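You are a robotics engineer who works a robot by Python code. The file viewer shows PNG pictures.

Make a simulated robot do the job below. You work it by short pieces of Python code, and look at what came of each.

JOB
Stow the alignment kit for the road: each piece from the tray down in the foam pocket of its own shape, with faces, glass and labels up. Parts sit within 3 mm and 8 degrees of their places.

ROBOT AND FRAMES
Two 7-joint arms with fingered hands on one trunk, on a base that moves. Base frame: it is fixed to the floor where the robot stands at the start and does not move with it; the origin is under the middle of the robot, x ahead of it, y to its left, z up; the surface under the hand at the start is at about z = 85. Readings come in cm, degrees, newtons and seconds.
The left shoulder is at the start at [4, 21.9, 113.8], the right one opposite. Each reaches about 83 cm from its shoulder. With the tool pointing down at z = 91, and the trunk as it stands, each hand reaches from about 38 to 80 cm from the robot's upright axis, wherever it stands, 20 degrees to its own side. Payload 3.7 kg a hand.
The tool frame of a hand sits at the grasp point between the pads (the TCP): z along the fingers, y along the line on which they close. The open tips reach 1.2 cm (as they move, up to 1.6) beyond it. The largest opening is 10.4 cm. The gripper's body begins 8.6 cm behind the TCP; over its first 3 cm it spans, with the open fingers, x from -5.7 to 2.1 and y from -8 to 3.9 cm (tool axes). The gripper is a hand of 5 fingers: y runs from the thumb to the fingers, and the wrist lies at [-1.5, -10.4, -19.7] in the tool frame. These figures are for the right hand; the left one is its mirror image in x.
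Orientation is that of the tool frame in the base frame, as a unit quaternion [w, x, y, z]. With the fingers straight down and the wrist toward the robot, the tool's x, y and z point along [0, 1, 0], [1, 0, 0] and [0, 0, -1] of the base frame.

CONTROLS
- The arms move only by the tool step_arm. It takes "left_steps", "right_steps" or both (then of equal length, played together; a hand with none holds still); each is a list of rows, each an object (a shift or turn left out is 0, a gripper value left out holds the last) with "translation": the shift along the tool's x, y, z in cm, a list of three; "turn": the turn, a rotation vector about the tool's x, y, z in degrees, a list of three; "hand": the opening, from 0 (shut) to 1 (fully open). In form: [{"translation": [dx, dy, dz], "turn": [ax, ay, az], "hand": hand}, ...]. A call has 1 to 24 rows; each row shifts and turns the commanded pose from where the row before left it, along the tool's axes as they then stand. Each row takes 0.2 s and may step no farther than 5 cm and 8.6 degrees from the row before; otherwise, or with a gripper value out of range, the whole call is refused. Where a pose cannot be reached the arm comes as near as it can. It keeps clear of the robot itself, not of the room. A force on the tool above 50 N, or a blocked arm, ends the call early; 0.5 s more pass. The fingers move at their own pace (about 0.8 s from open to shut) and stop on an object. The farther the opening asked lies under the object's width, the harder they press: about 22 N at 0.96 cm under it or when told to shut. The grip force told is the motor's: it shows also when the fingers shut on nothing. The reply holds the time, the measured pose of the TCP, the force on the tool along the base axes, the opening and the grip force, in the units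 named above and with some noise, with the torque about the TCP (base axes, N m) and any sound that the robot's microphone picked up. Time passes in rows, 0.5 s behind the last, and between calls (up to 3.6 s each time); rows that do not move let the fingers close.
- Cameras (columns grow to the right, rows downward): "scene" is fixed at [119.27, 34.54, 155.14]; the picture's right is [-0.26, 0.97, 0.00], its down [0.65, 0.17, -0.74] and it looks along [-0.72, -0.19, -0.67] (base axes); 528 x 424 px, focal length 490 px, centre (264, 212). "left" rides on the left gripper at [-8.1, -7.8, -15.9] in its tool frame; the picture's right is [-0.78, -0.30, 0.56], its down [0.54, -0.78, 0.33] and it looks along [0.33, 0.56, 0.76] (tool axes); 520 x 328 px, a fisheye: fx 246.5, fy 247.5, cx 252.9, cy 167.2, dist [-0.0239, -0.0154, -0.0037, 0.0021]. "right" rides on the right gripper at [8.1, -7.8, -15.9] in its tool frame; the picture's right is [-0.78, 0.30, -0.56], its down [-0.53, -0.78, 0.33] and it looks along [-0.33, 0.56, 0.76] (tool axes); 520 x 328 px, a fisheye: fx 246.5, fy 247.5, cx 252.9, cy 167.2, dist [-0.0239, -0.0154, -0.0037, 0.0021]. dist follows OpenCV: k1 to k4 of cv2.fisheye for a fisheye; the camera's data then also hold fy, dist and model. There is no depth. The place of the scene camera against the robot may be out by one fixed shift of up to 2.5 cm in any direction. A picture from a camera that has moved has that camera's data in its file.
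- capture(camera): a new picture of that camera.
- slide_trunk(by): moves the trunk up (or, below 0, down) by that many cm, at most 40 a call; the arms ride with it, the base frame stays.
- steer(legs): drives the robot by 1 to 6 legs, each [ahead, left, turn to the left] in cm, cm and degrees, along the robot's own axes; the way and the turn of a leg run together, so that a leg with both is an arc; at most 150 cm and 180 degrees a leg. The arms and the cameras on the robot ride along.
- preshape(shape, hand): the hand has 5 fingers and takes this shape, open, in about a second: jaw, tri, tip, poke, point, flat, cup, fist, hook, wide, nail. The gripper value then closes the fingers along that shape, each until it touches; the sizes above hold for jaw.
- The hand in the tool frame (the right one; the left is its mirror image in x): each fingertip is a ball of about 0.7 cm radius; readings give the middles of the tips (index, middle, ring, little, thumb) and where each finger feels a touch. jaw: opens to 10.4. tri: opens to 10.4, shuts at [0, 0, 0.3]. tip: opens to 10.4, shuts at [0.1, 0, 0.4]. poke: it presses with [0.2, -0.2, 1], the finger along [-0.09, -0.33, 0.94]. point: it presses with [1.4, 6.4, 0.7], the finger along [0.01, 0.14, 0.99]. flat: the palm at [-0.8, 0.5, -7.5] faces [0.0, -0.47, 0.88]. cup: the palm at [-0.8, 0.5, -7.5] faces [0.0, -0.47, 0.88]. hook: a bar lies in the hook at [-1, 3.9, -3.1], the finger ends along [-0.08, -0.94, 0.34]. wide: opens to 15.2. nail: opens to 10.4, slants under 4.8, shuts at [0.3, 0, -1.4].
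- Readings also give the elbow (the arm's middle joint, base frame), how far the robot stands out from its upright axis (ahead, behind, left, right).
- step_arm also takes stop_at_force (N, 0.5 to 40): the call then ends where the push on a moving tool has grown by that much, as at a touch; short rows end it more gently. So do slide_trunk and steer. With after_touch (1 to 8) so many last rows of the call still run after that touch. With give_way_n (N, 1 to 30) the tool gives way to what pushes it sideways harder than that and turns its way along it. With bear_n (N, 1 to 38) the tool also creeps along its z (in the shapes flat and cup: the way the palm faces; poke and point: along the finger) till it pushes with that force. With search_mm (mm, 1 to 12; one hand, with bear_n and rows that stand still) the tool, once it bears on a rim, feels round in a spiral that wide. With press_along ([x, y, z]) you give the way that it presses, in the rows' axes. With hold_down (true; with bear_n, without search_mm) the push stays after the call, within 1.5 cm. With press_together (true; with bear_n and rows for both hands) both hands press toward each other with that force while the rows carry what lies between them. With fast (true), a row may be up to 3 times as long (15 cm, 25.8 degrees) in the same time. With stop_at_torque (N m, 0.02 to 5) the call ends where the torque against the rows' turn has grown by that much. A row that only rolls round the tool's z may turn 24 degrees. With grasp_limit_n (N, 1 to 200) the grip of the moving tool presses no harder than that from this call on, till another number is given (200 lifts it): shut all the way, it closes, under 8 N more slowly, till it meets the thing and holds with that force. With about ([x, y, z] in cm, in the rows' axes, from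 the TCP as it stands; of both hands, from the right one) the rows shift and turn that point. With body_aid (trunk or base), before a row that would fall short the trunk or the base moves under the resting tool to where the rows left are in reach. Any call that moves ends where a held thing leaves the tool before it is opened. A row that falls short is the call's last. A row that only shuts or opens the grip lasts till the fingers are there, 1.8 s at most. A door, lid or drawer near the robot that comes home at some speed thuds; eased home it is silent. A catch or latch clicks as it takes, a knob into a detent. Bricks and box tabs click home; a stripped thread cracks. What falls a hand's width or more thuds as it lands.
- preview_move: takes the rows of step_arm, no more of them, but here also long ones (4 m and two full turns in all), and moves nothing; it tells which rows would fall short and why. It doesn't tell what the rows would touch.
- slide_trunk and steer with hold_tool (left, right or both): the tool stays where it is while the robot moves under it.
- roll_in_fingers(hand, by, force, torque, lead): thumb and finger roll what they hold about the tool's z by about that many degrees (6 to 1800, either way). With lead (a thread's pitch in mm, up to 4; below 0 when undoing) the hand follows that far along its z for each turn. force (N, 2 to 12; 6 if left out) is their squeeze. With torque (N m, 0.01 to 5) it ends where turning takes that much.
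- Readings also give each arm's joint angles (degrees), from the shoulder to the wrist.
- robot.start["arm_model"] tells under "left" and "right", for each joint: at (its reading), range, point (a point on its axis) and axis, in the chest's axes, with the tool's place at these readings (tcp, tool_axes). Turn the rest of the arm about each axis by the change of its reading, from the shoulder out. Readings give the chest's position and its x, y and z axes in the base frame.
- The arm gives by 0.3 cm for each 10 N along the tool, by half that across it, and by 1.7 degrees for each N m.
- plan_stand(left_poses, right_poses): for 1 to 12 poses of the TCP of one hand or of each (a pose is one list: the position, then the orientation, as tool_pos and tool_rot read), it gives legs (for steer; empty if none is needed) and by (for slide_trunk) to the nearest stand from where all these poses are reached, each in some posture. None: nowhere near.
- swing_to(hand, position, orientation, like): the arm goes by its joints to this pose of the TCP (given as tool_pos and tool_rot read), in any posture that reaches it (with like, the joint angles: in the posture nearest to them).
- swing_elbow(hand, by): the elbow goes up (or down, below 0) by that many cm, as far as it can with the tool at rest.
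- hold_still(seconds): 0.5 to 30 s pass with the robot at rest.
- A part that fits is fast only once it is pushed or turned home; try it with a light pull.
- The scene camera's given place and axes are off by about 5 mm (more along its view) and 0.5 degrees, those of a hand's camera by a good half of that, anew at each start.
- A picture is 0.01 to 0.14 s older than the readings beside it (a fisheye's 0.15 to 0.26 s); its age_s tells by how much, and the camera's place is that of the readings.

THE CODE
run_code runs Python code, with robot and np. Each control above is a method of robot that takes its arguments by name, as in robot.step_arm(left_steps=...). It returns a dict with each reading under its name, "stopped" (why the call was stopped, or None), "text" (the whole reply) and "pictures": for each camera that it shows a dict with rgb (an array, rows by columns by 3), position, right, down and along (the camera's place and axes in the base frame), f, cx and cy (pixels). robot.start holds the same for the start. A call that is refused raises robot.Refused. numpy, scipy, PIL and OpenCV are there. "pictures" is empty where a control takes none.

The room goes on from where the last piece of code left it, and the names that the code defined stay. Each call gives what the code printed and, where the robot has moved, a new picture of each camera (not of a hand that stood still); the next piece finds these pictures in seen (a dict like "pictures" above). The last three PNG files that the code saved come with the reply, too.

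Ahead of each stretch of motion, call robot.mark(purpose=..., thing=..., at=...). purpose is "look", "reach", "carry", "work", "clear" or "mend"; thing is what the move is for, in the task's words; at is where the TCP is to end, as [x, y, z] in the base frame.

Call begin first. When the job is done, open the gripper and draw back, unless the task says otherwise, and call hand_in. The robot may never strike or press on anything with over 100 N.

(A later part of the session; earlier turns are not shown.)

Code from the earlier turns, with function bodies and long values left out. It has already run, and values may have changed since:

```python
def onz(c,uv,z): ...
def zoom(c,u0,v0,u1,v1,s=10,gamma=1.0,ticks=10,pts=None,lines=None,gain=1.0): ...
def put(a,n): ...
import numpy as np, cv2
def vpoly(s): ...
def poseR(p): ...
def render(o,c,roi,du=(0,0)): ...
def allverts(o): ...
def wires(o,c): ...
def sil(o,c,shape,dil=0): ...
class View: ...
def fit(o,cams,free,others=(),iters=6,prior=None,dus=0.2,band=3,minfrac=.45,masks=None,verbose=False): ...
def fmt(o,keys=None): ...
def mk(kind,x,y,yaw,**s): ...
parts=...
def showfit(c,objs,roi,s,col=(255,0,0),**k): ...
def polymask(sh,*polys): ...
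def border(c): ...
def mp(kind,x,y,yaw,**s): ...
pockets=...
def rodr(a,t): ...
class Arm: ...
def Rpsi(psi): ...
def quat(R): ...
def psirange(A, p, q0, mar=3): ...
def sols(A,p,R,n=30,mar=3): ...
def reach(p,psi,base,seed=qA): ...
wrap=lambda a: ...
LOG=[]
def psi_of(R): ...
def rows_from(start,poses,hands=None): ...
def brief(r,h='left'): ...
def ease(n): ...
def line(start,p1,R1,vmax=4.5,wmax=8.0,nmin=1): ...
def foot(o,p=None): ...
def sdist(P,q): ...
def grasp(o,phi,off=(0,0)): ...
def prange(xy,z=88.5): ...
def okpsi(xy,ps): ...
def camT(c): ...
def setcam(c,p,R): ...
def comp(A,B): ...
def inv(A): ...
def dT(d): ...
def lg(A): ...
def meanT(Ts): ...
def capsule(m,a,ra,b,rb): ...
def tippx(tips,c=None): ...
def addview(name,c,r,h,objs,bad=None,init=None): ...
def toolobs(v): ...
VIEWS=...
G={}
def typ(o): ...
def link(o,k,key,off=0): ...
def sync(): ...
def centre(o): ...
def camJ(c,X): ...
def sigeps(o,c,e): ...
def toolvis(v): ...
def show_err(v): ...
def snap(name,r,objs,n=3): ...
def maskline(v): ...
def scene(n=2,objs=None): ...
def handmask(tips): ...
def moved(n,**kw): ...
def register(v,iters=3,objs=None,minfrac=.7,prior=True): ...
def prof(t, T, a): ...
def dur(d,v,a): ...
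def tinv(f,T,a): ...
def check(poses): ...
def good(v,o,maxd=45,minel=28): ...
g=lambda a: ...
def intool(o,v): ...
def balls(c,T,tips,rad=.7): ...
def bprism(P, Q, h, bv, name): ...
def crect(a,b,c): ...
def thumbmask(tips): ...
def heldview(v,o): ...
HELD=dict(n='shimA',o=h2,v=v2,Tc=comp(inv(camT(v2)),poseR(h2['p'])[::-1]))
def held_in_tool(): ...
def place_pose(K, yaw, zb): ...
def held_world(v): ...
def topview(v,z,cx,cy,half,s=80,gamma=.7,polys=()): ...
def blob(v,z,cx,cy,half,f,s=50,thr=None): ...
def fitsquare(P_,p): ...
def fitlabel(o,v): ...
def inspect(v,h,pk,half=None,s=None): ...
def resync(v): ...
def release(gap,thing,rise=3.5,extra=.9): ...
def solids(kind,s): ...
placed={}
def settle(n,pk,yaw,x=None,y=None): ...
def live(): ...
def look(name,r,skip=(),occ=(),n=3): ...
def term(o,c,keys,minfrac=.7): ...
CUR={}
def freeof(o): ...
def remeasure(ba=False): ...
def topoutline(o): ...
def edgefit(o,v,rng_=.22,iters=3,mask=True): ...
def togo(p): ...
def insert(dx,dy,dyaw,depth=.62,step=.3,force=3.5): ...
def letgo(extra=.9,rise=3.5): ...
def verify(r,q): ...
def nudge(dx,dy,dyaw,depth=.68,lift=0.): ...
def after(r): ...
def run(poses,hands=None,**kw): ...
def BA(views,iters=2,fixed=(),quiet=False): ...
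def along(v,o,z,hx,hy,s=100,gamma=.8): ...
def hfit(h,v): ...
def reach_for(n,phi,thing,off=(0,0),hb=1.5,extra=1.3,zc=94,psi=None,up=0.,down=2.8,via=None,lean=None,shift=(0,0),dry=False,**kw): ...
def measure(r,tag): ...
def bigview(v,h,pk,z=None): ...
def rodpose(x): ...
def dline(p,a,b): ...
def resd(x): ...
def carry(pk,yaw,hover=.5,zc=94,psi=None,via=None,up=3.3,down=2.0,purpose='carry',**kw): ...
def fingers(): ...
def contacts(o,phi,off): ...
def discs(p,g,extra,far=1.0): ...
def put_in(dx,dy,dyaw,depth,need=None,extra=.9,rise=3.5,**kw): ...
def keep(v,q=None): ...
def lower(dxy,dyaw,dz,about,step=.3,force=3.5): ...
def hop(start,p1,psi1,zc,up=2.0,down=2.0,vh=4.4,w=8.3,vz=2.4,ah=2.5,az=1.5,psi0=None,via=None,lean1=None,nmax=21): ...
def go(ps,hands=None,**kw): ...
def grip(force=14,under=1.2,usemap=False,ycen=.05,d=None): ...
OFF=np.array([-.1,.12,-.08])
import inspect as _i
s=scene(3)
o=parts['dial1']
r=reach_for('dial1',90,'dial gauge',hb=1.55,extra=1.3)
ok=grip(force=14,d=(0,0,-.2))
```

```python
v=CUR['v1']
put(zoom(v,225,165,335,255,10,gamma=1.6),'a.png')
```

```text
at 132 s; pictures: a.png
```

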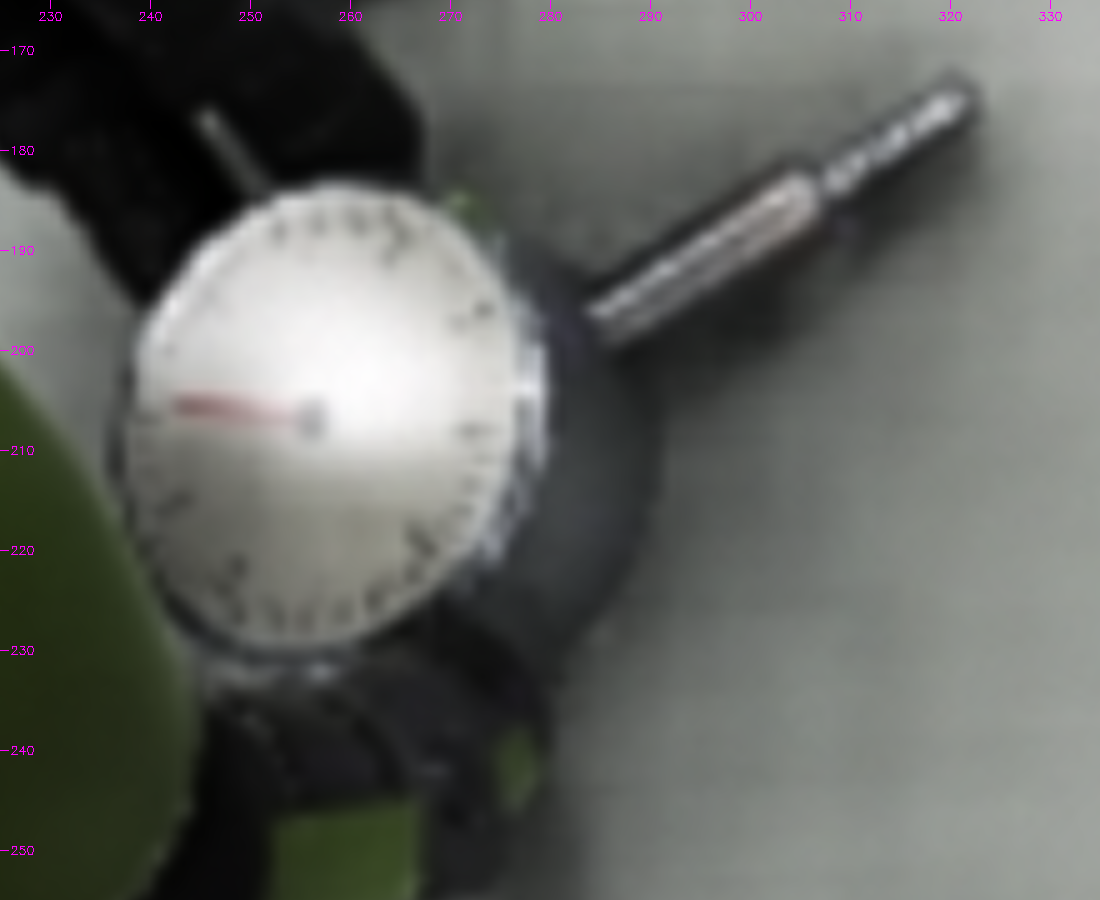

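```python
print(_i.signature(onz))
def dialpose(v,hub,tip,z0):
    o=parts[CUR['n']]['p']; c=np.ravel(onz(v,np.array([hub]),z0+o['h'])); t=np.ravel(onz(v,np.array([tip]),z0+1.0))
    return dict(x=c[0],y=c[1],yaw=np.degrees(np.arctan2(t[1]-c[1],t[0]-c[0]))),np.hypot(*(t-c)[:2])
def sethold(v,**kw):
    h=HELD['o']; h['p'].update(kw); HELD.update(v=v,Tc=comp(inv(camT(v)),poseR(h['p'])[::-1])); print('held',fmt(h,('x','y','yaw')),intool(h,v))
print(dialpose(CUR['v0'],(258.2,211.2),(322.5,179.3),G['ZT']))
p,L=dialpose(CUR['v1'],(256.3,207.0),(320.5,175.0),G['ZT']); print(p,L)
sethold(CUR['v1'],**p)
put(zoom(v,225,165,335,255,10,gamma=1.,lines=wires(HELD['o'],v)),'b.png')
```

```text
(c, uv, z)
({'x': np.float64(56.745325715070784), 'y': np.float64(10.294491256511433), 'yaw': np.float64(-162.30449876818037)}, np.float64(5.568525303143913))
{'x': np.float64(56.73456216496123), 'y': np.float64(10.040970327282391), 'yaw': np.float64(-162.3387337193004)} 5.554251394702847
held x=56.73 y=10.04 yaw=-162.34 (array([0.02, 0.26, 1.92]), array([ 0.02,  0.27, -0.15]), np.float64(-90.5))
at 132 s; pictures: b.png
```

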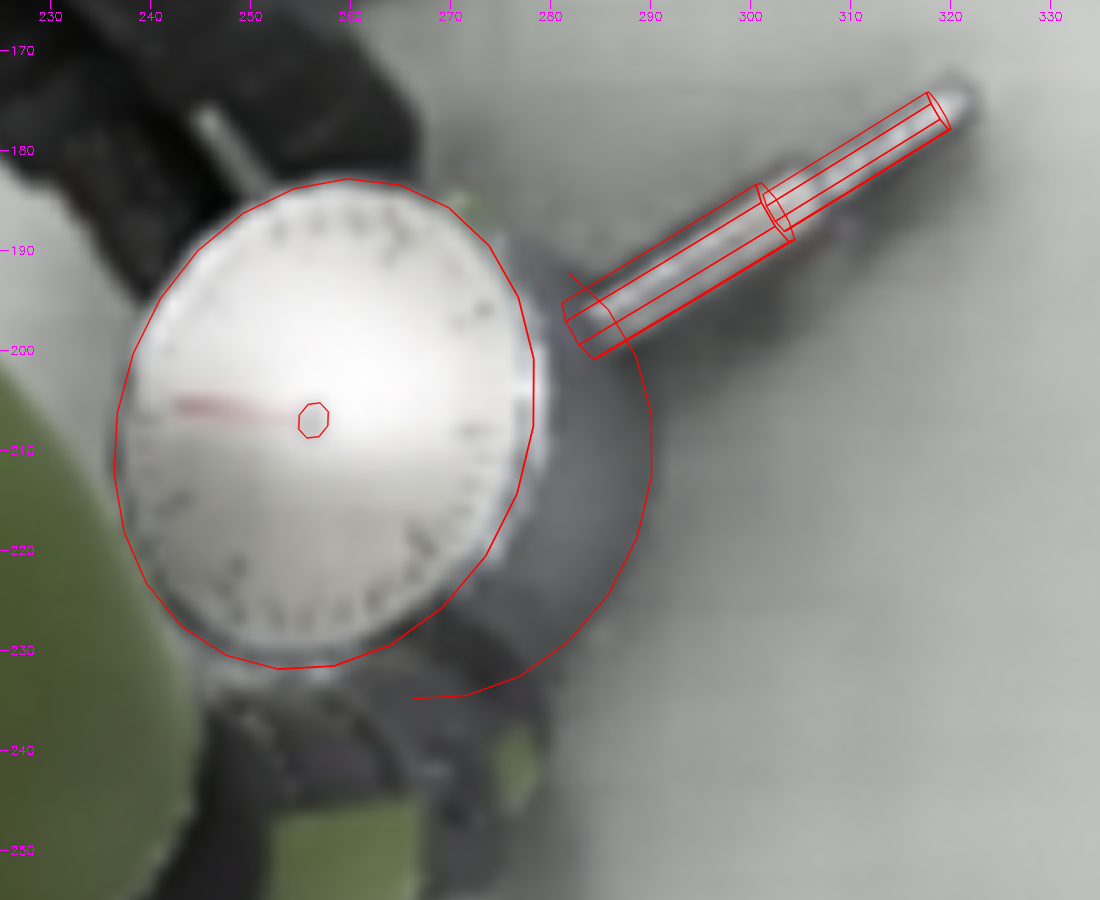

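```python
OFF[:]=(.08,0,0)
r=carry('dial_f',-89.57,hover=.5)
v=CUR['v2']; put(zoom(v,215,155,345,265,8,gamma=1.,lines=wires(CUR['h2'],v)),'b.png')
```

```text
carry to [71.1  54.02 90.3 ] psi 0.9 rows 20
t=136.8  pos [71.05 53.96 90.19] psi 0.7 err [ 0.03 -0.06 -0.11] F [0.22, -0.04, -1.09] M [-0.02, -0.04, 0.02] gap 3.36 grip 13.7 q [66, 77, -68, 80, 83, -51, 3]
    tips [[-0.93, 2.33, 0.4], [0.75, 2.48, 0.38], [0.11, -2.48, 0.35]] touch [[-0.75, 2.09, 0.35], [0.66, 2.05, 0.35], None, None, [0.0, -2.01, 0.31]]
reg dial12 9 eps rms 0.17 last 0.005 pres [ 1.5 -0.2  0.6 -0.6 -0.1 -0.6]
vis-cmd [-0.01  0.08 -0.07] [-0.27  0.03 -0.12]  read-vis [ 0.02 -0.12  0.05] [ 0.01  0.06 -0.06]
to go: as gripped dx 0.09 dy -0.07 dyaw 0.1 | fit dx 0.21 dy -0.09 dyaw 1.1 | edges dx 0.12 dy -0.12 dyaw 0.6 n 57 med 0.012 grow -0.04 | above foam 0.42
at 137 s; pictures: scene, left, c.png, a.png, b.png
```

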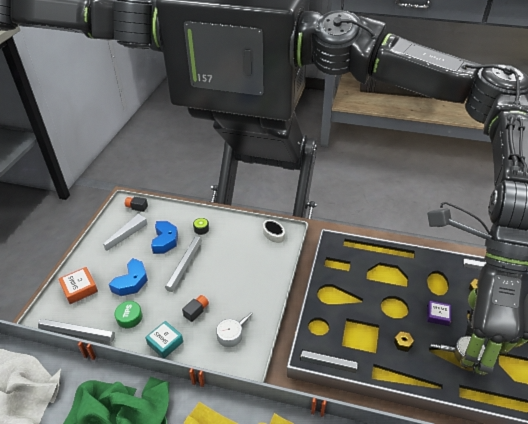

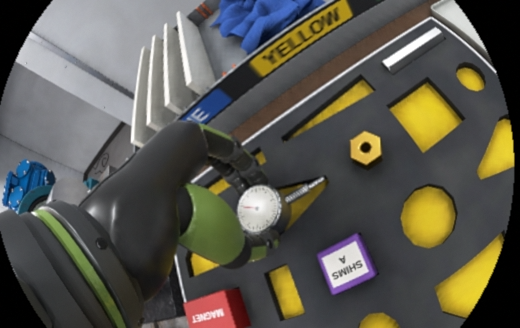

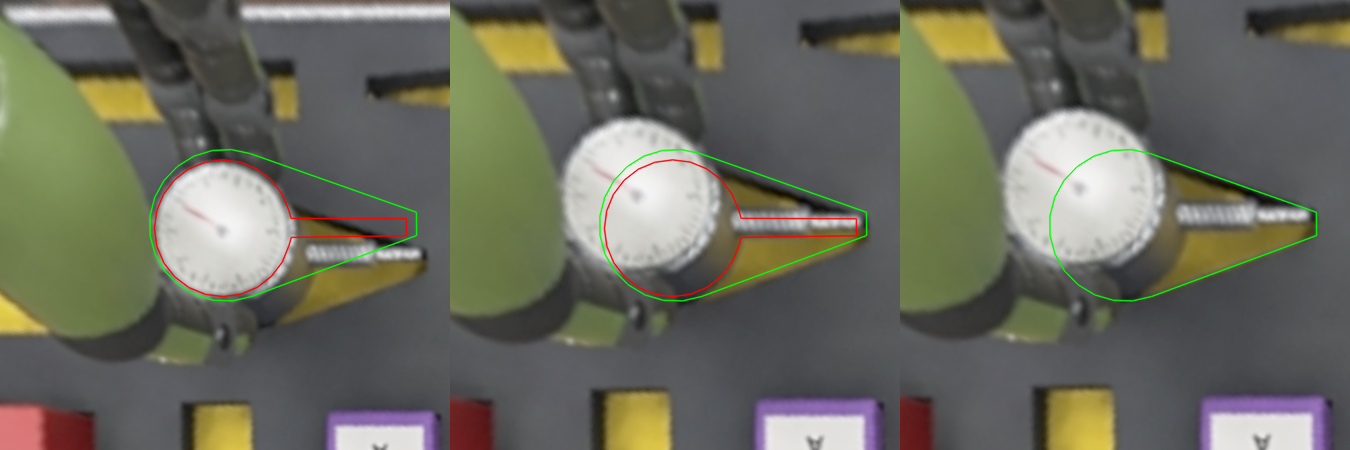

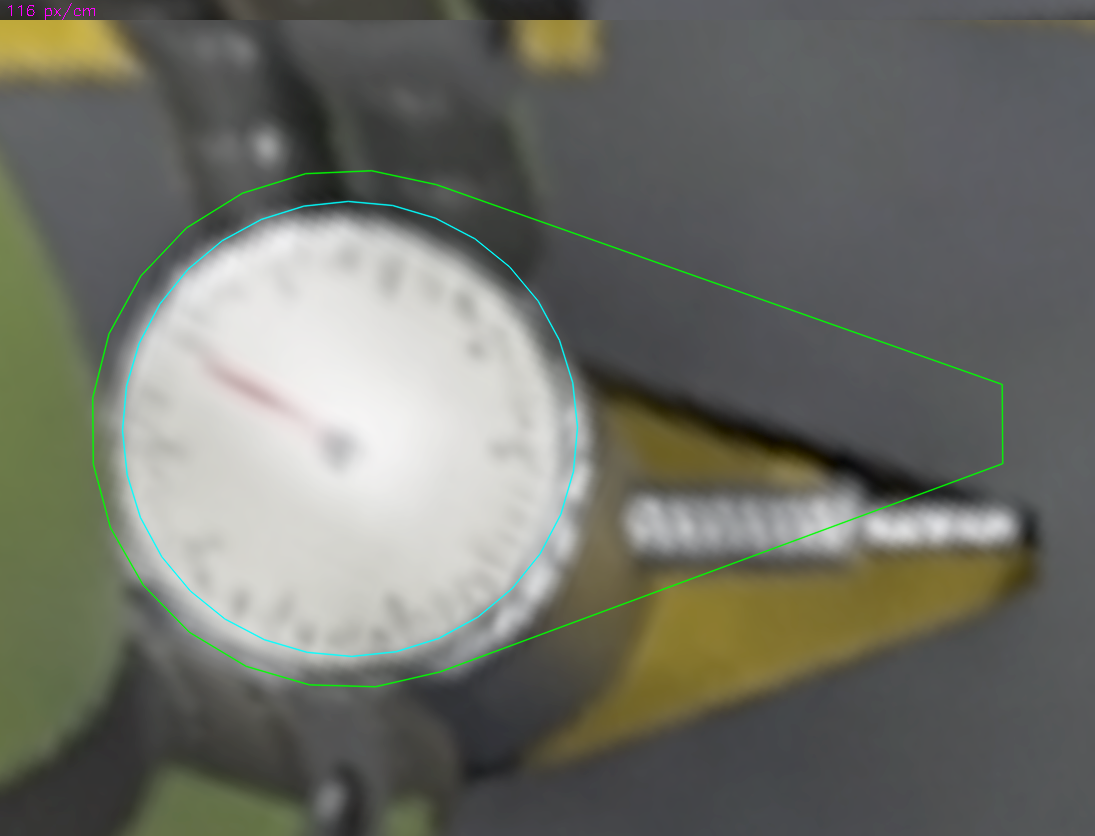

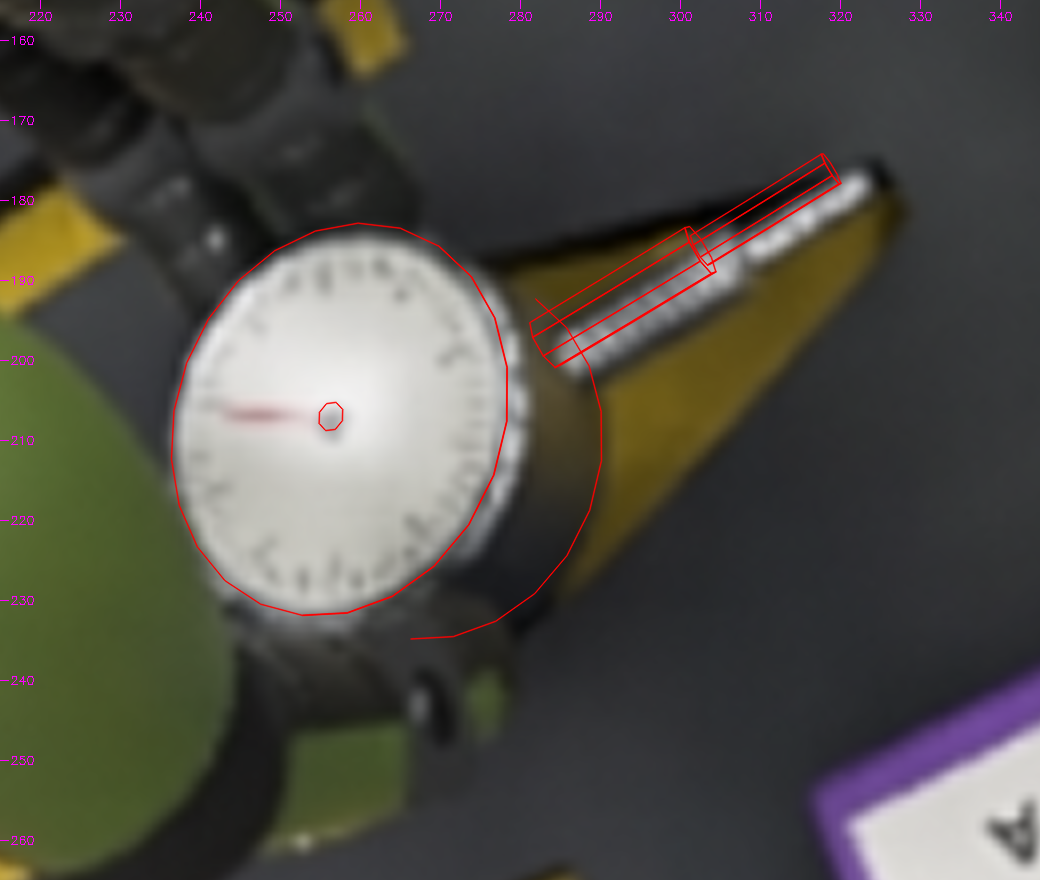

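```python
r=put_in(.11,-.08,1.0,.58)
```

```text
t=138.2  pos [71.1  53.93 89.28] psi 1.6 err [-0.03 -0.01 -0.02] F [0.99, 0.62, -0.05] M [-0.04, -0.05, 0.02] gap 3.41 grip 13.7 q [65, 77, -68, 80, 82, -50, 5]
    tips [[-0.93, 2.55, 0.42], [0.75, 2.48, 0.38], [-0.01, -2.47, 0.31]] touch [[-0.82, 2.12, 0.44], [0.69, 2.03, 0.4], None, None, [-0.03, -1.99, 0.26]]
reg dial13 9 eps rms 0.20 last 0.019 pres [ 1.2  0.6 -0.4 -1.  -0.6 -1. ]
vis-cmd [ 0.02  0.01 -0.04] [-0.32  0.15 -0.11]  read-vis [-0.04 -0.1  -0.03] [ 0.05  0.08 -0.11]
depth in pocket 0.55 | edges: dx -0.04 dy 0.06 dyaw -3.1 n 57 med 0.013 grow -0.05
t=140.1  pos [70.92 53.86 92.78] psi 1.8 err [-0.21 -0.08 -0.02] F [0.4, 0.1, 0.2] M [-0.02, 0.02, -0.01] gap 4.68 grip 0.2 q [68, 77, -66, 81, 82, -56, 5]
reg in_dial14 10 eps rms 0.15 last 0.014 pres [ 0.6  1.1  4.1 -0.3  0.4 -0.8]
after release: dx 0.09 dy 0.10 dyaw -0.9 n 58 med 0.021 grow 0.06
at 140 s; pictures: scene, left, c.png, b.png
```

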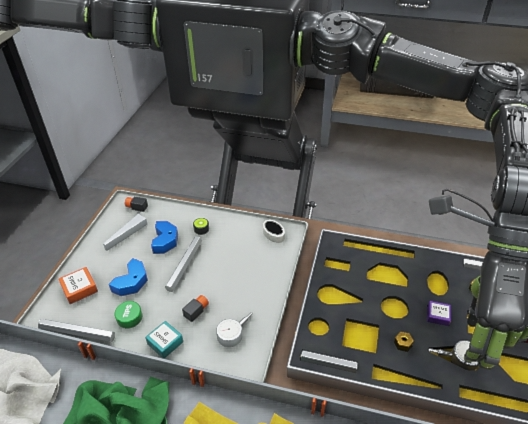

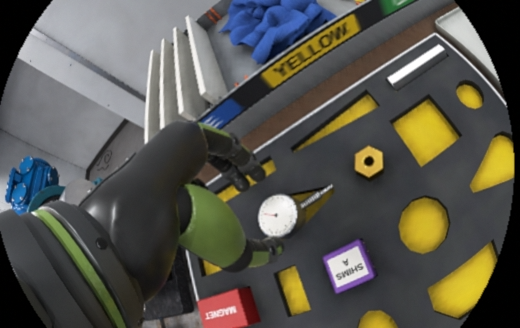

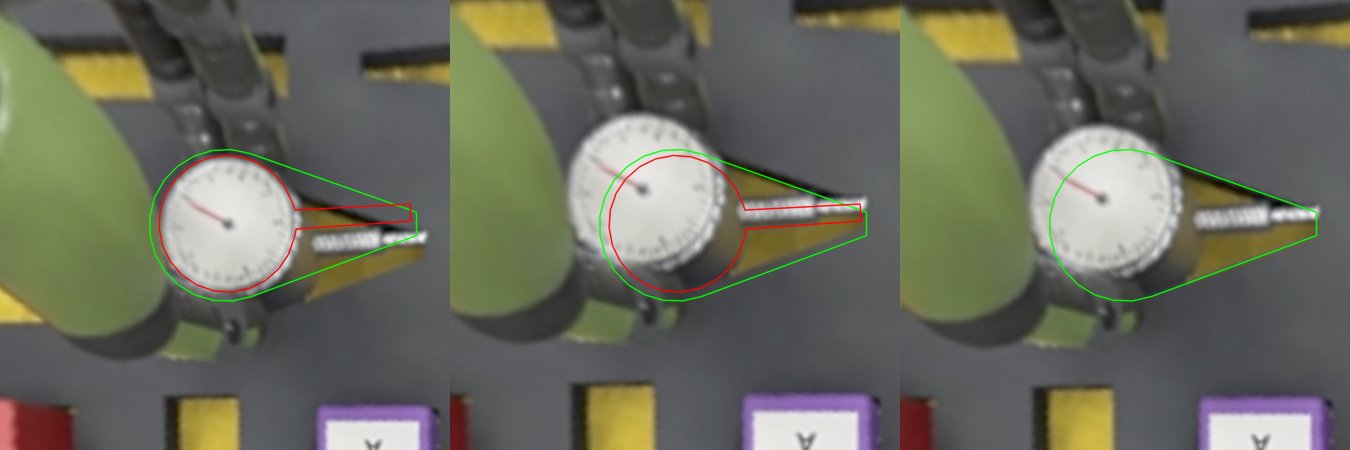

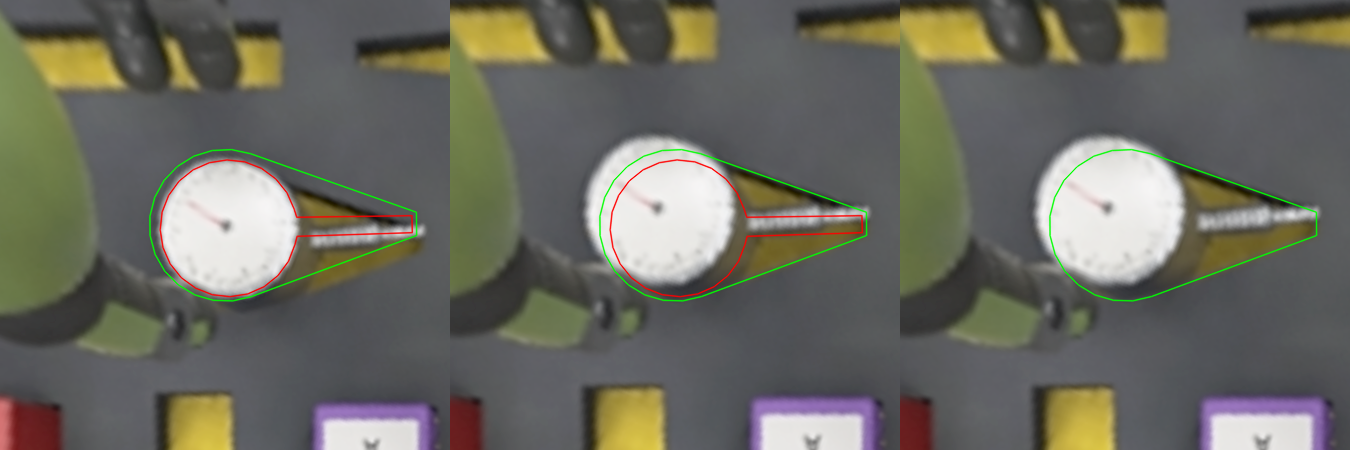

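```python
keep(CUR['v4'],placed['dial1'])
for n,o in parts.items(): print(n,o['kind'],{k:round(float(x),2) for k,x in o['p'].items()})
for n,o in pockets.items(): print('PK',n,o['kind'],{k:round(float(x),2) for k,x in o['p'].items() if k not in('z','dep')})
def clear(n,phi,off=(0,0),extra=1.3):
    o=parts[n]; g=grasp(o,phi,off); c,dp=discs(o['p'],g,extra)
    return sorted((round(min(sdist(foot(q),d)-rr for d,rr in dp),1),m) for m,q in parts.items() if m!=n)[:2]
for n in('level','tips'):
    for ps in range(-90,91,15): print(n,ps,clear(n,ps-parts[n]['p']['yaw']))
```

```text
shimB shim {'x': 79.62, 'y': 7.31, 'z': 85.5, 'yaw': -25.95, 'a': 4.22, 'l': 3.1, 'h': 2.19, 'l2': 3.52, 'bv': 0.1}
shimC shim {'x': 73.19, 'y': -12.36, 'z': 85.5, 'yaw': 48.78, 'a': 5.14, 'l': 4.23, 'h': 2.16, 'l2': 3.74, 'bv': 0.1}
tips cyl {'x': 76.6, 'y': -0.68, 'z': 85.5, 'yaw': 0.0, 'a': 4.32, 'h': 1.96}
level level {'x': 53.07, 'y': 3.61, 'z': 85.5, 'yaw': 0.0, 'a': 3.14, 'l': 2.73, 'h': 1.9}
mirror mirror {'x': 50.67, 'y': 18.15, 'z': 85.5, 'yaw': 52.54, 'a': 5.46, 'b': 3.52, 'la': 4.6, 'lb': 2.9, 'h': 1.91}
V1 V {'x': 57.84, 'y': -2.08, 'z': 85.5, 'yaw': 196.79, 'a': 3.5, 'w': 4.41, 'b': 1.79, 'd': 1.82, 'e': 2.22, 'c': 1.58, 'h': 2.16, 'hx': 0.01, 'hy': -1.0}
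V2 V {'x': 69.33, 'y': -3.69, 'z': 85.5, 'yaw': 169.41, 'a': 3.5, 'w': 4.41, 'b': 1.79, 'd': 1.82, 'e': 2.22, 'c': 1.58, 'h': 2.16, 'hx': 0.01, 'hy': -1.0}
wedge wedge {'x': 58.6, 'y': -10.58, 'z': 85.5, 'yaw': -21.22, 'a': 9.88, 'b': 2.4, 'c': 0.71, 'h': 1.79}
rodL1 rod {'x': 63.03, 'y': 3.97, 'z': 85.5, 'yaw': -2.56, 'a': 12.93, 'b': 1.76, 'h': 1.52}
rodL2 rod {'x': 81.38, 'y': -7.46, 'z': 85.5, 'yaw': -86.65, 'a': 12.93, 'b': 1.76, 'h': 1.52}
clamp1 clamp {'x': 50.21, 'y': -12.21, 'z': 85.5, 'yaw': -89.8, 'a': 4.31, 'b': 2.03, 'l': 2.88, 'h': 2.23, 'k': 2.11, 'kz': 1.11}
clamp2 clamp {'x': 72.34, 'y': 9.91, 'z': 85.5, 'yaw': 156.53, 'a': 4.31, 'b': 2.03, 'l': 2.88, 'h': 2.23, 'k': 2.11, 'kz': 1.11}
dial2 dial {'x': 75.61, 'y': 17.09, 'z': 85.5, 'yaw': 150.75, 'a': 4.02, 'l': 5.4, 'h': 2.07, 'kz': 1.0}
PK rodL_n rod {'x': 51.53, 'y': 38.8, 'yaw': 90.43, 'a': 13.09, 'b': 2.0}
PK rodS_n rod {'x': 51.36, 'y': 58.32, 'yaw': 90.43, 'a': 8.63, 'b': 2.0}
PK rodS_f rod {'x': 77.41, 'y': 33.71, 'yaw': 90.43, 'a': 8.63, 'b': 2.0}
PK rodL_f rod {'x': 77.2, 'y': 59.39, 'yaw': 90.43, 'a': 13.09, 'b': 2.0}
PK clamp_n clamp {'x': 57.42, 'y': 31.88, 'yaw': 90.43, 'a': 4.57, 'b': 2.39}
PK clamp_f clamp {'x': 64.36, 'y': 55.59, 'yaw': 0.43, 'a': 4.57, 'b': 2.39}
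PK V_n V {'x': 57.33, 'y': 40.96, 'yaw': -89.57, 'a': 3.58, 'w': 4.59, 'e': 2.35, 'c': 1.64}
PK V_f V {'x': 71.29, 'y': 62.33, 'yaw': 90.43, 'a': 3.58, 'w': 4.59, 'e': 2.35, 'c': 1.64}
PK mirror mirror {'x': 57.25, 'y': 49.64, 'yaw': 0.43, 'a': 5.71, 'b': 3.7}
PK nut_n nut {'x': 57.19, 'y': 56.22, 'yaw': 30.43, 'a': 2.59}
PK nut_f nut {'x': 71.44, 'y': 44.49, 'yaw': 30.43, 'a': 2.59}
PK shimB shim {'x': 57.15, 'y': 63.15, 'yaw': 0.43, 'a': 4.48}
PK shimA shim {'x': 64.42, 'y': 49.72, 'yaw': 0.43, 'a': 3.6}
PK shimC shim {'x': 71.49, 'y': 37.93, 'yaw': 0.43, 'a': 5.37}
PK magnet box {'x': 64.31, 'y': 62.62, 'yaw': 90.43, 'a': 5.94, 'b': 4.02}
PK tips cyl {'x': 64.49, 'y': 42.7, 'yaw': 0.0, 'a': 4.66}
PK level level {'x': 71.56, 'y': 31.07, 'yaw': 0.0, 'a': 3.43}
PK dial_n dial {'x': 64.57, 'y': 31.79, 'yaw': 90.43, 'a': 4.47, 'l': 5.62, 't': 0.68}
PK dial_f dial {'x': 71.36, 'y': 54.04, 'yaw': -89.57, 'a': 4.47, 'l': 5.62, 't': 0.68}
PK wedge wedge {'x': 77.32, 'y': 45.42, 'yaw': 90.43, 'a': 10.15, 'b': 2.6, 'c': 0.66}
level -90 [(1.1, 'V1'), (2.9, 'rodL1')]
level -75 [(0.5, 'V1'), (2.2, 'rodL1')]
level -60 [(0.6, 'V1'), (1.5, 'rodL1')]
level -45 [(0.4, 'V1'), (0.8, 'rodL1')]
level -30 [(0.1, 'rodL1'), (0.7, 'V1')]
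level -15 [(-0.8, 'rodL1'), (1.3, 'V1')]
level 0 [(-0.8, 'rodL1'), (2.1, 'V1')]
level 15 [(-0.9, 'rodL1'), (3.0, 'V1')]
level 30 [(-0.7, 'rodL1'), (3.7, 'V1')]
level 45 [(-0.1, 'rodL1'), (4.2, 'V1')]
level 60 [(0.8, 'rodL1'), (3.4, 'V1')]
level 75 [(1.5, 'rodL1'), (2.5, 'V1')]
level 90 [(1.5, 'V1'), (2.3, 'rodL1')]
tips -90 [(1.6, 'shimB'), (2.1, 'rodL2')]
tips -75 [(1.1, 'rodL2'), (2.2, 'shimB')]
tips -60 [(0.2, 'rodL2'), (3.1, 'shimB')]
tips -45 [(-0.5, 'rodL2'), (3.2, 'rodL1')]
tips -30 [(-1.1, 'rodL2'), (2.7, 'V2')]
tips -15 [(-0.8, 'rodL2'), (1.6, 'V2')]
tips 0 [(-1.2, 'rodL2'), (0.6, 'V2')]
tips 15 [(-0.3, 'rodL2'), (0.1, 'V2')]
tips 30 [(-0.1, 'V2'), (0.6, 'rodL2')]
tips 45 [(0.1, 'V2'), (1.5, 'rodL2')]
tips 60 [(0.8, 'V2'), (1.6, 'shimB')]
tips 75 [(1.5, 'shimB'), (1.9, 'V2')]
tips 90 [(1.7, 'shimB'), (2.8, 'rodL2')]
at 140 s; pictures: none, as the robot has not moved
```

```python
moved('dial2',yaw=150.); sync()
r=reach_for('dial2',270,'dial gauge',hb=1.55,extra=1.3)
```

```text
dial2 w 3.84 psi 60.0 [75.57 17.02 87.41] clear [(1.8, 'clamp2'), (5.2, 'shimB')] rows 15
t=143.7  pos [75.44 16.97 87.42] psi 60.1 err [-0.05 -0.05  0.01] F [-0.39, -0.07, -0.09] M [-0.01, -0.01, 0.02] gap 5.18 grip 0.0 q [83, 21, -92, 81, 52, -103, 118]
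reg dial20 2 eps rms 0.05 last 0.0 pres [-0.4 -0.2 -0.7  0.1 -0.1 -0.4]
vis-cmd [ 0.07 -0.16  0.01] [-0.17 -0.05  0.09]  read-vis [-0.02  0.03 -0.06] [ 0.01 -0.   -0.04]
map x=75.61 y=17.09 yaw=150.00 | seen x=75.67 y=17.16 yaw=151.99 (array([0.06, 0.32, 1.92]), array([ 0.05,  0.32, -0.15]), np.float64(91.9))
at 144 s; pictures: scene, left, a.png
```

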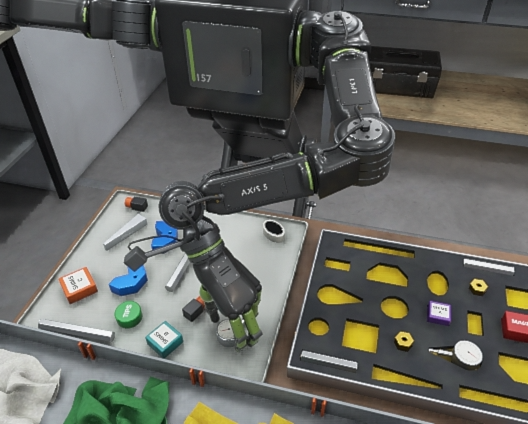

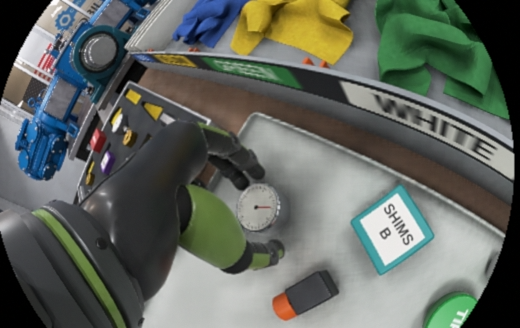

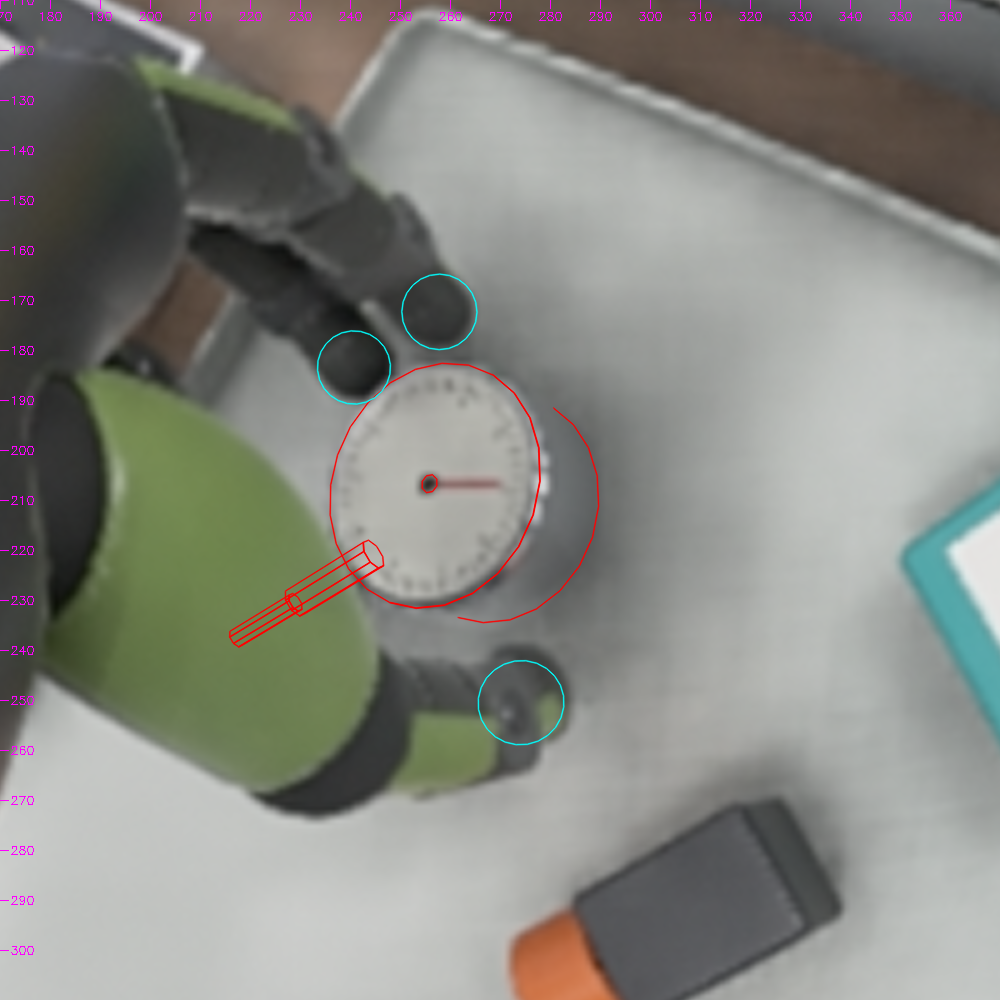

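```python
ok=grip(force=14); print(ok)
a=zoom(CUR['v0'],230,178,290,238,10,gamma=1.2); b=zoom(CUR['v1'],230,178,290,238,10,gamma=1.2)
put(np.hstack([a,b]),'a.png')
```

```text
t=144.8  pos [75.44 16.97 87.38] psi 60.0 err [-0.05 -0.05 -0.03] F [-0.04, -0.03, 0.13] M [-0.01, -0.02, 0.01] gap 3.57 grip 14.3 q [83, 21, -92, 81, 52, -103, 118]
    tips [[-0.89, 2.47, 0.33], [0.85, 2.49, 0.27], [-0.08, -2.43, 0.29]] touch [[-0.66, 2.07, 0.41], [0.65, 2.01, 0.28], None, None, [-0.16, -2.01, 0.21]]
reg dial21 2 eps rms 0.11 last 0.008 pres [-0.3  1.1 -0.6  0.1 -0.1 -1.1]
gripped x=75.77 y=17.17 yaw=151.24 (array([-0.04,  0.28,  1.87]), array([-0.04,  0.27, -0.2 ]), np.float64(91.1))
   edges say {'x': 0.01, 'y': 0.08, 'yaw': 3.49} n 50 med 0.016 grow -0.01
True
at 145 s; pictures: scene, left, b.png, a.png
```

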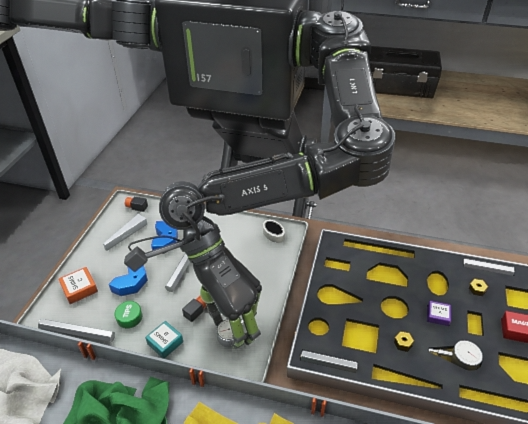

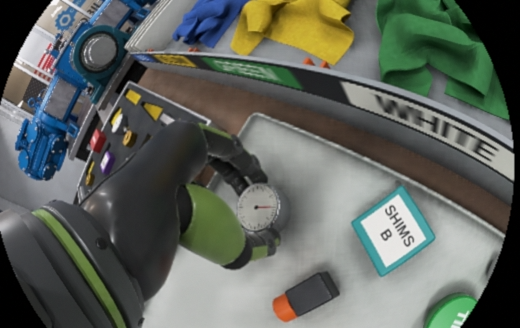

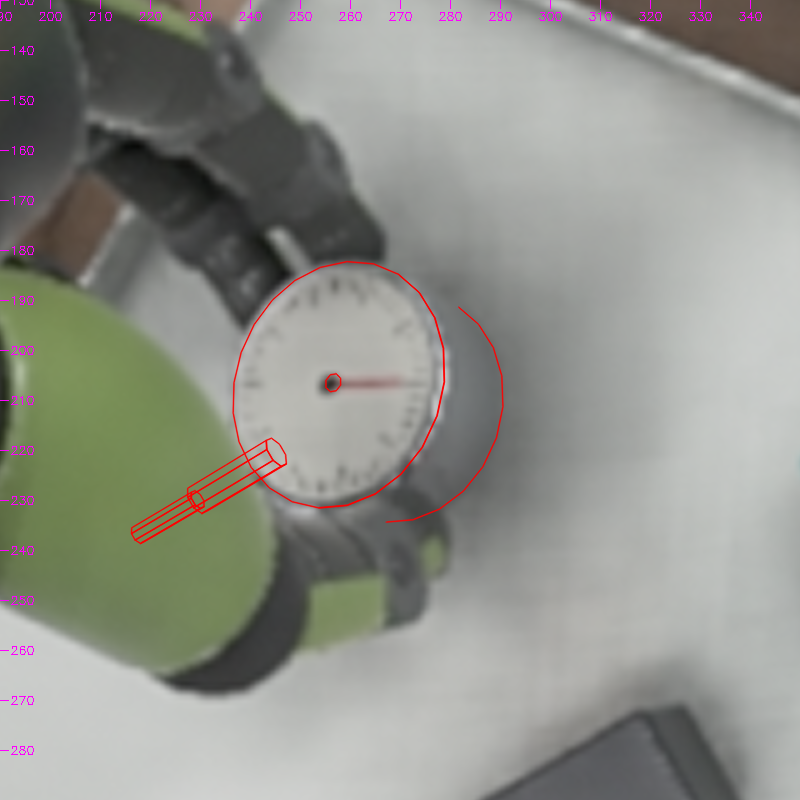

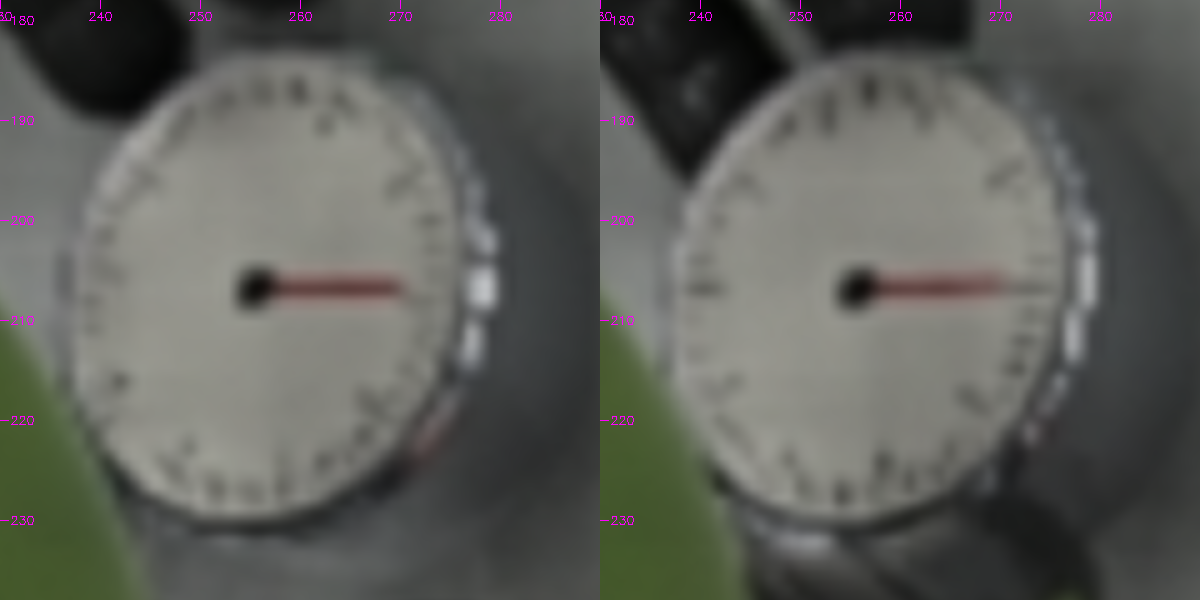

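```python
v=CUR['v1']; z=G['ZT']+2.07
c=np.ravel(onz(v,np.array([(255.6,206.8)]),z)); t=np.ravel(onz(v,np.array([(269.8,206.3)]),z))
v0=CUR['v0']; c0=np.ravel(onz(v0,np.array([(255.4,206.8)]),z)); t0=np.ravel(onz(v0,np.array([(269.8,206.8)]),z))
an=lambda a,b:np.degrees(np.arctan2(b[1]-a[1],b[0]-a[0]))
print(c,an(c,t),c0,an(c0,t0))
w=[x for x in VIEWS if x.get('name')=='in_dial14']
print(len(w))
yaw=149.8+an(c,t)-an(c0,t0)
sethold(v,x=c[0],y=c[1],yaw=yaw)
OFF[:]=(.03,0,-.03)
r=carry('dial_n',90.43,hover=.5)
v=CUR['v2']; s=scene(3); h=CUR['h2']
put(topview(s,h['p']['z']+1.0,h['p']['x'],h['p']['y']+1.5,5,90,polys=[(foot(h),(255,0,0)),(foot(pockets['dial_n']),(0,255,0))]),'b.png')
```

```text
[75.70468777 17.23032254 87.57154205] -57.28333185421256 [75.64022079 17.17891485 87.57154205] -58.99056636665847
1
held x=75.70 y=17.23 yaw=151.51 (array([0.05, 0.3 , 1.87]), array([ 0.05,  0.29, -0.2 ]), np.float64(91.4))
carry to [64.27 31.74 90.25] psi -1.0 rows 16
t=148.2  pos [64.13 31.83 90.31] psi -0.8 err [-0.11  0.09  0.03] F [0.08, -0.24, -0.97] M [0.04, -0.02, 0.0] gap 3.56 grip 14.0 q [88, 75, -95, 123, 55, -61, 57]
    tips [[-0.99, 2.46, 0.49], [0.85, 2.49, 0.27], [0.1, -2.52, 0.36]] touch [[-0.7, 2.02, 0.45], [0.7, 1.99, 0.25], None, None, [-0.07, -1.99, 0.3]]
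reg dial22 6 eps rms 0.10 last 0.008 pres [ 0.1  0.7  0.1 -0.4  0.4  0.1]
vis-cmd [-0.02  0.02  0.05] [-0.05 -0.11  0.16]  read-vis [-0.06 -0.01  0.  ] [-0.03  0.05  0.01]
to go: as gripped dx 0.05 dy -0.02 dyaw -0.2 | fit dx 0.14 dy 0.03 dyaw 0.0 | edges dx 0.08 dy -0.08 dyaw -1.8 n 53 med 0.013 grow -0.03 | above foam 0.58
at 148 s; pictures: scene, left, c.png, a.png, b.png
```

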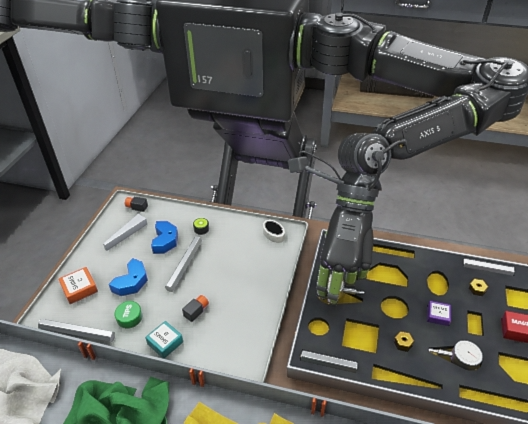

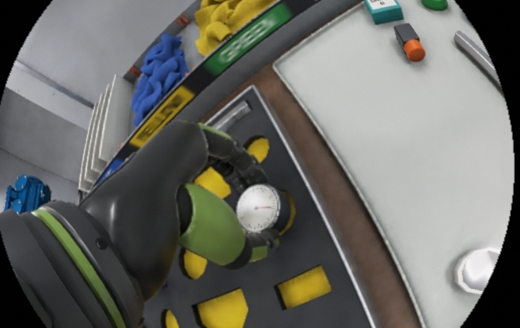

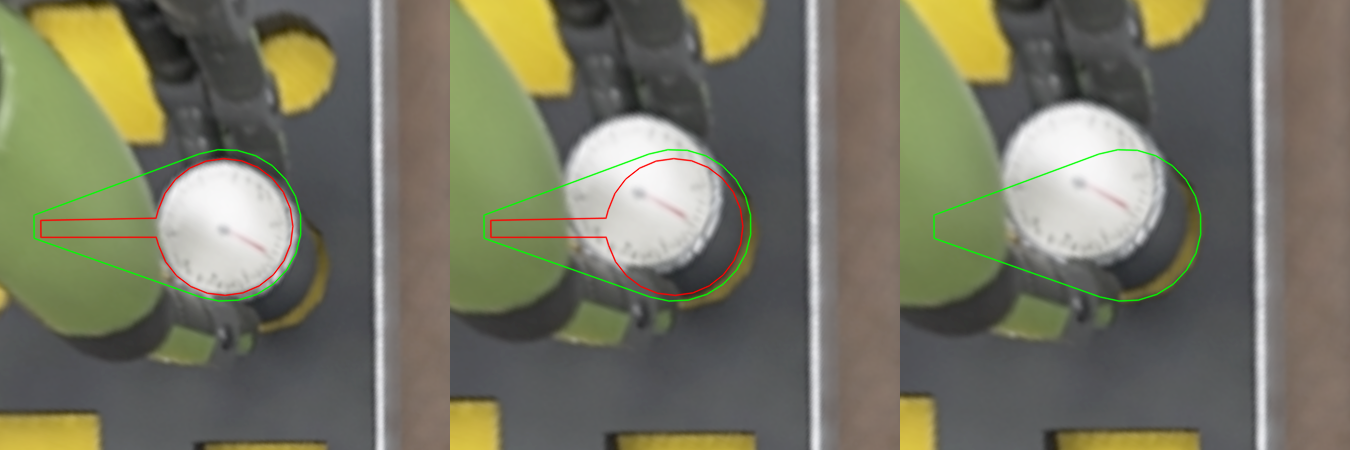

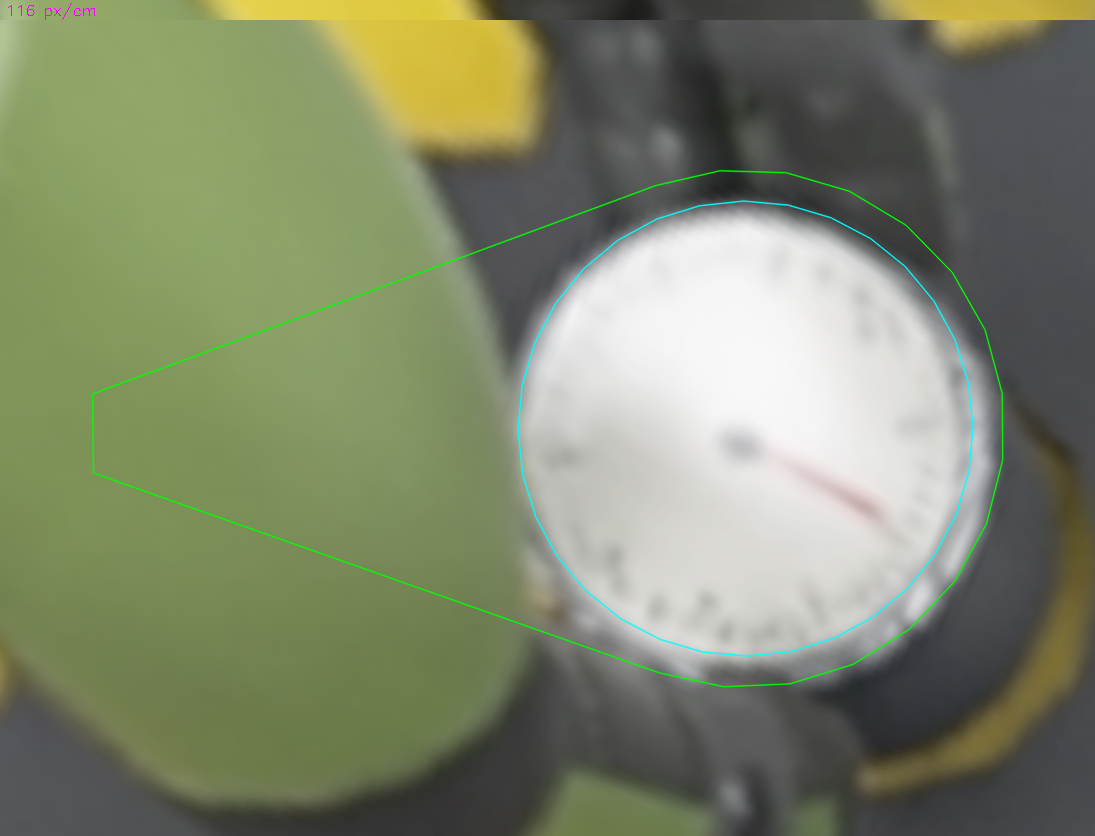

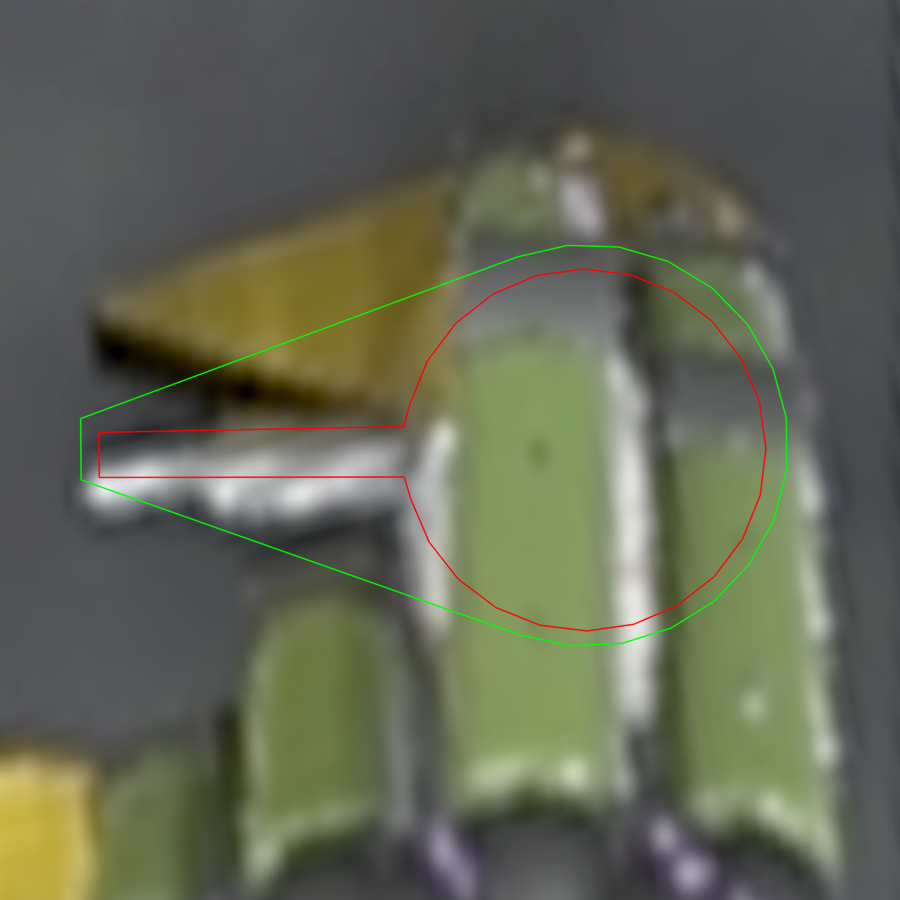

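```python
r=put_in(.08,-.03,-4.0,.56)
s=scene(3); q=placed.get('dial2')
if q: put(topview(s,G['ZF']+.25,q['p']['x'],q['p']['y']+1.5,5,90,polys=[(foot(pockets['dial_n']),(0,255,0))]),'a.png')
```

```text
t=150.0  pos [64.36 31.74 89.16] psi -4.9 err [0.04 0.01 0.02] F [-0.12, 0.1, -1.26] M [0.02, 0.0, 0.02] gap 3.56 grip 13.8 q [86, 75, -95, 122, 56, -57, 52]
    tips [[-0.99, 2.46, 0.49], [0.85, 2.49, 0.27], [-0.08, -2.44, 0.21]] touch [[-0.74, 2.07, 0.32], [0.7, 2.05, 0.2], None, None, [0.03, -2.02, 0.34]]
reg dial23 3 eps rms 0.11 last 0.001 pres [ 0.3 -0.7 -0.3  0.2 -0.2  0.3]
vis-cmd [ 0.    0.03 -0.  ] [-0.07  0.06  0.02]  read-vis [ 0.06 -0.03 -0.02] [ 0.02 -0.02  0.03]
depth in pocket 0.62 | edges: dx -0.05 dy -0.05 dyaw 2.4 n 54 med 0.013 grow -0.03
t=152.4  pos [64.17 31.69 92.55] psi -4.9 err [-0.15 -0.04 -0.09] F [-0.1, 0.1, -0.1] M [0.02, -0.01, 0.01] gap 4.74 grip 0.2 q [90, 76, -92, 123, 61, -61, 50]
reg in_dial24 9 eps rms 0.26 last 0.004 pres [ 0.4  0.8 -0.9  0.8  0.1  0.5]
after release: dx 0.04 dy -0.01 dyaw -2.3 n 40 med 0.015 grow -0.03
at 152 s; pictures: scene, left, c.png, b.png, a.png
```

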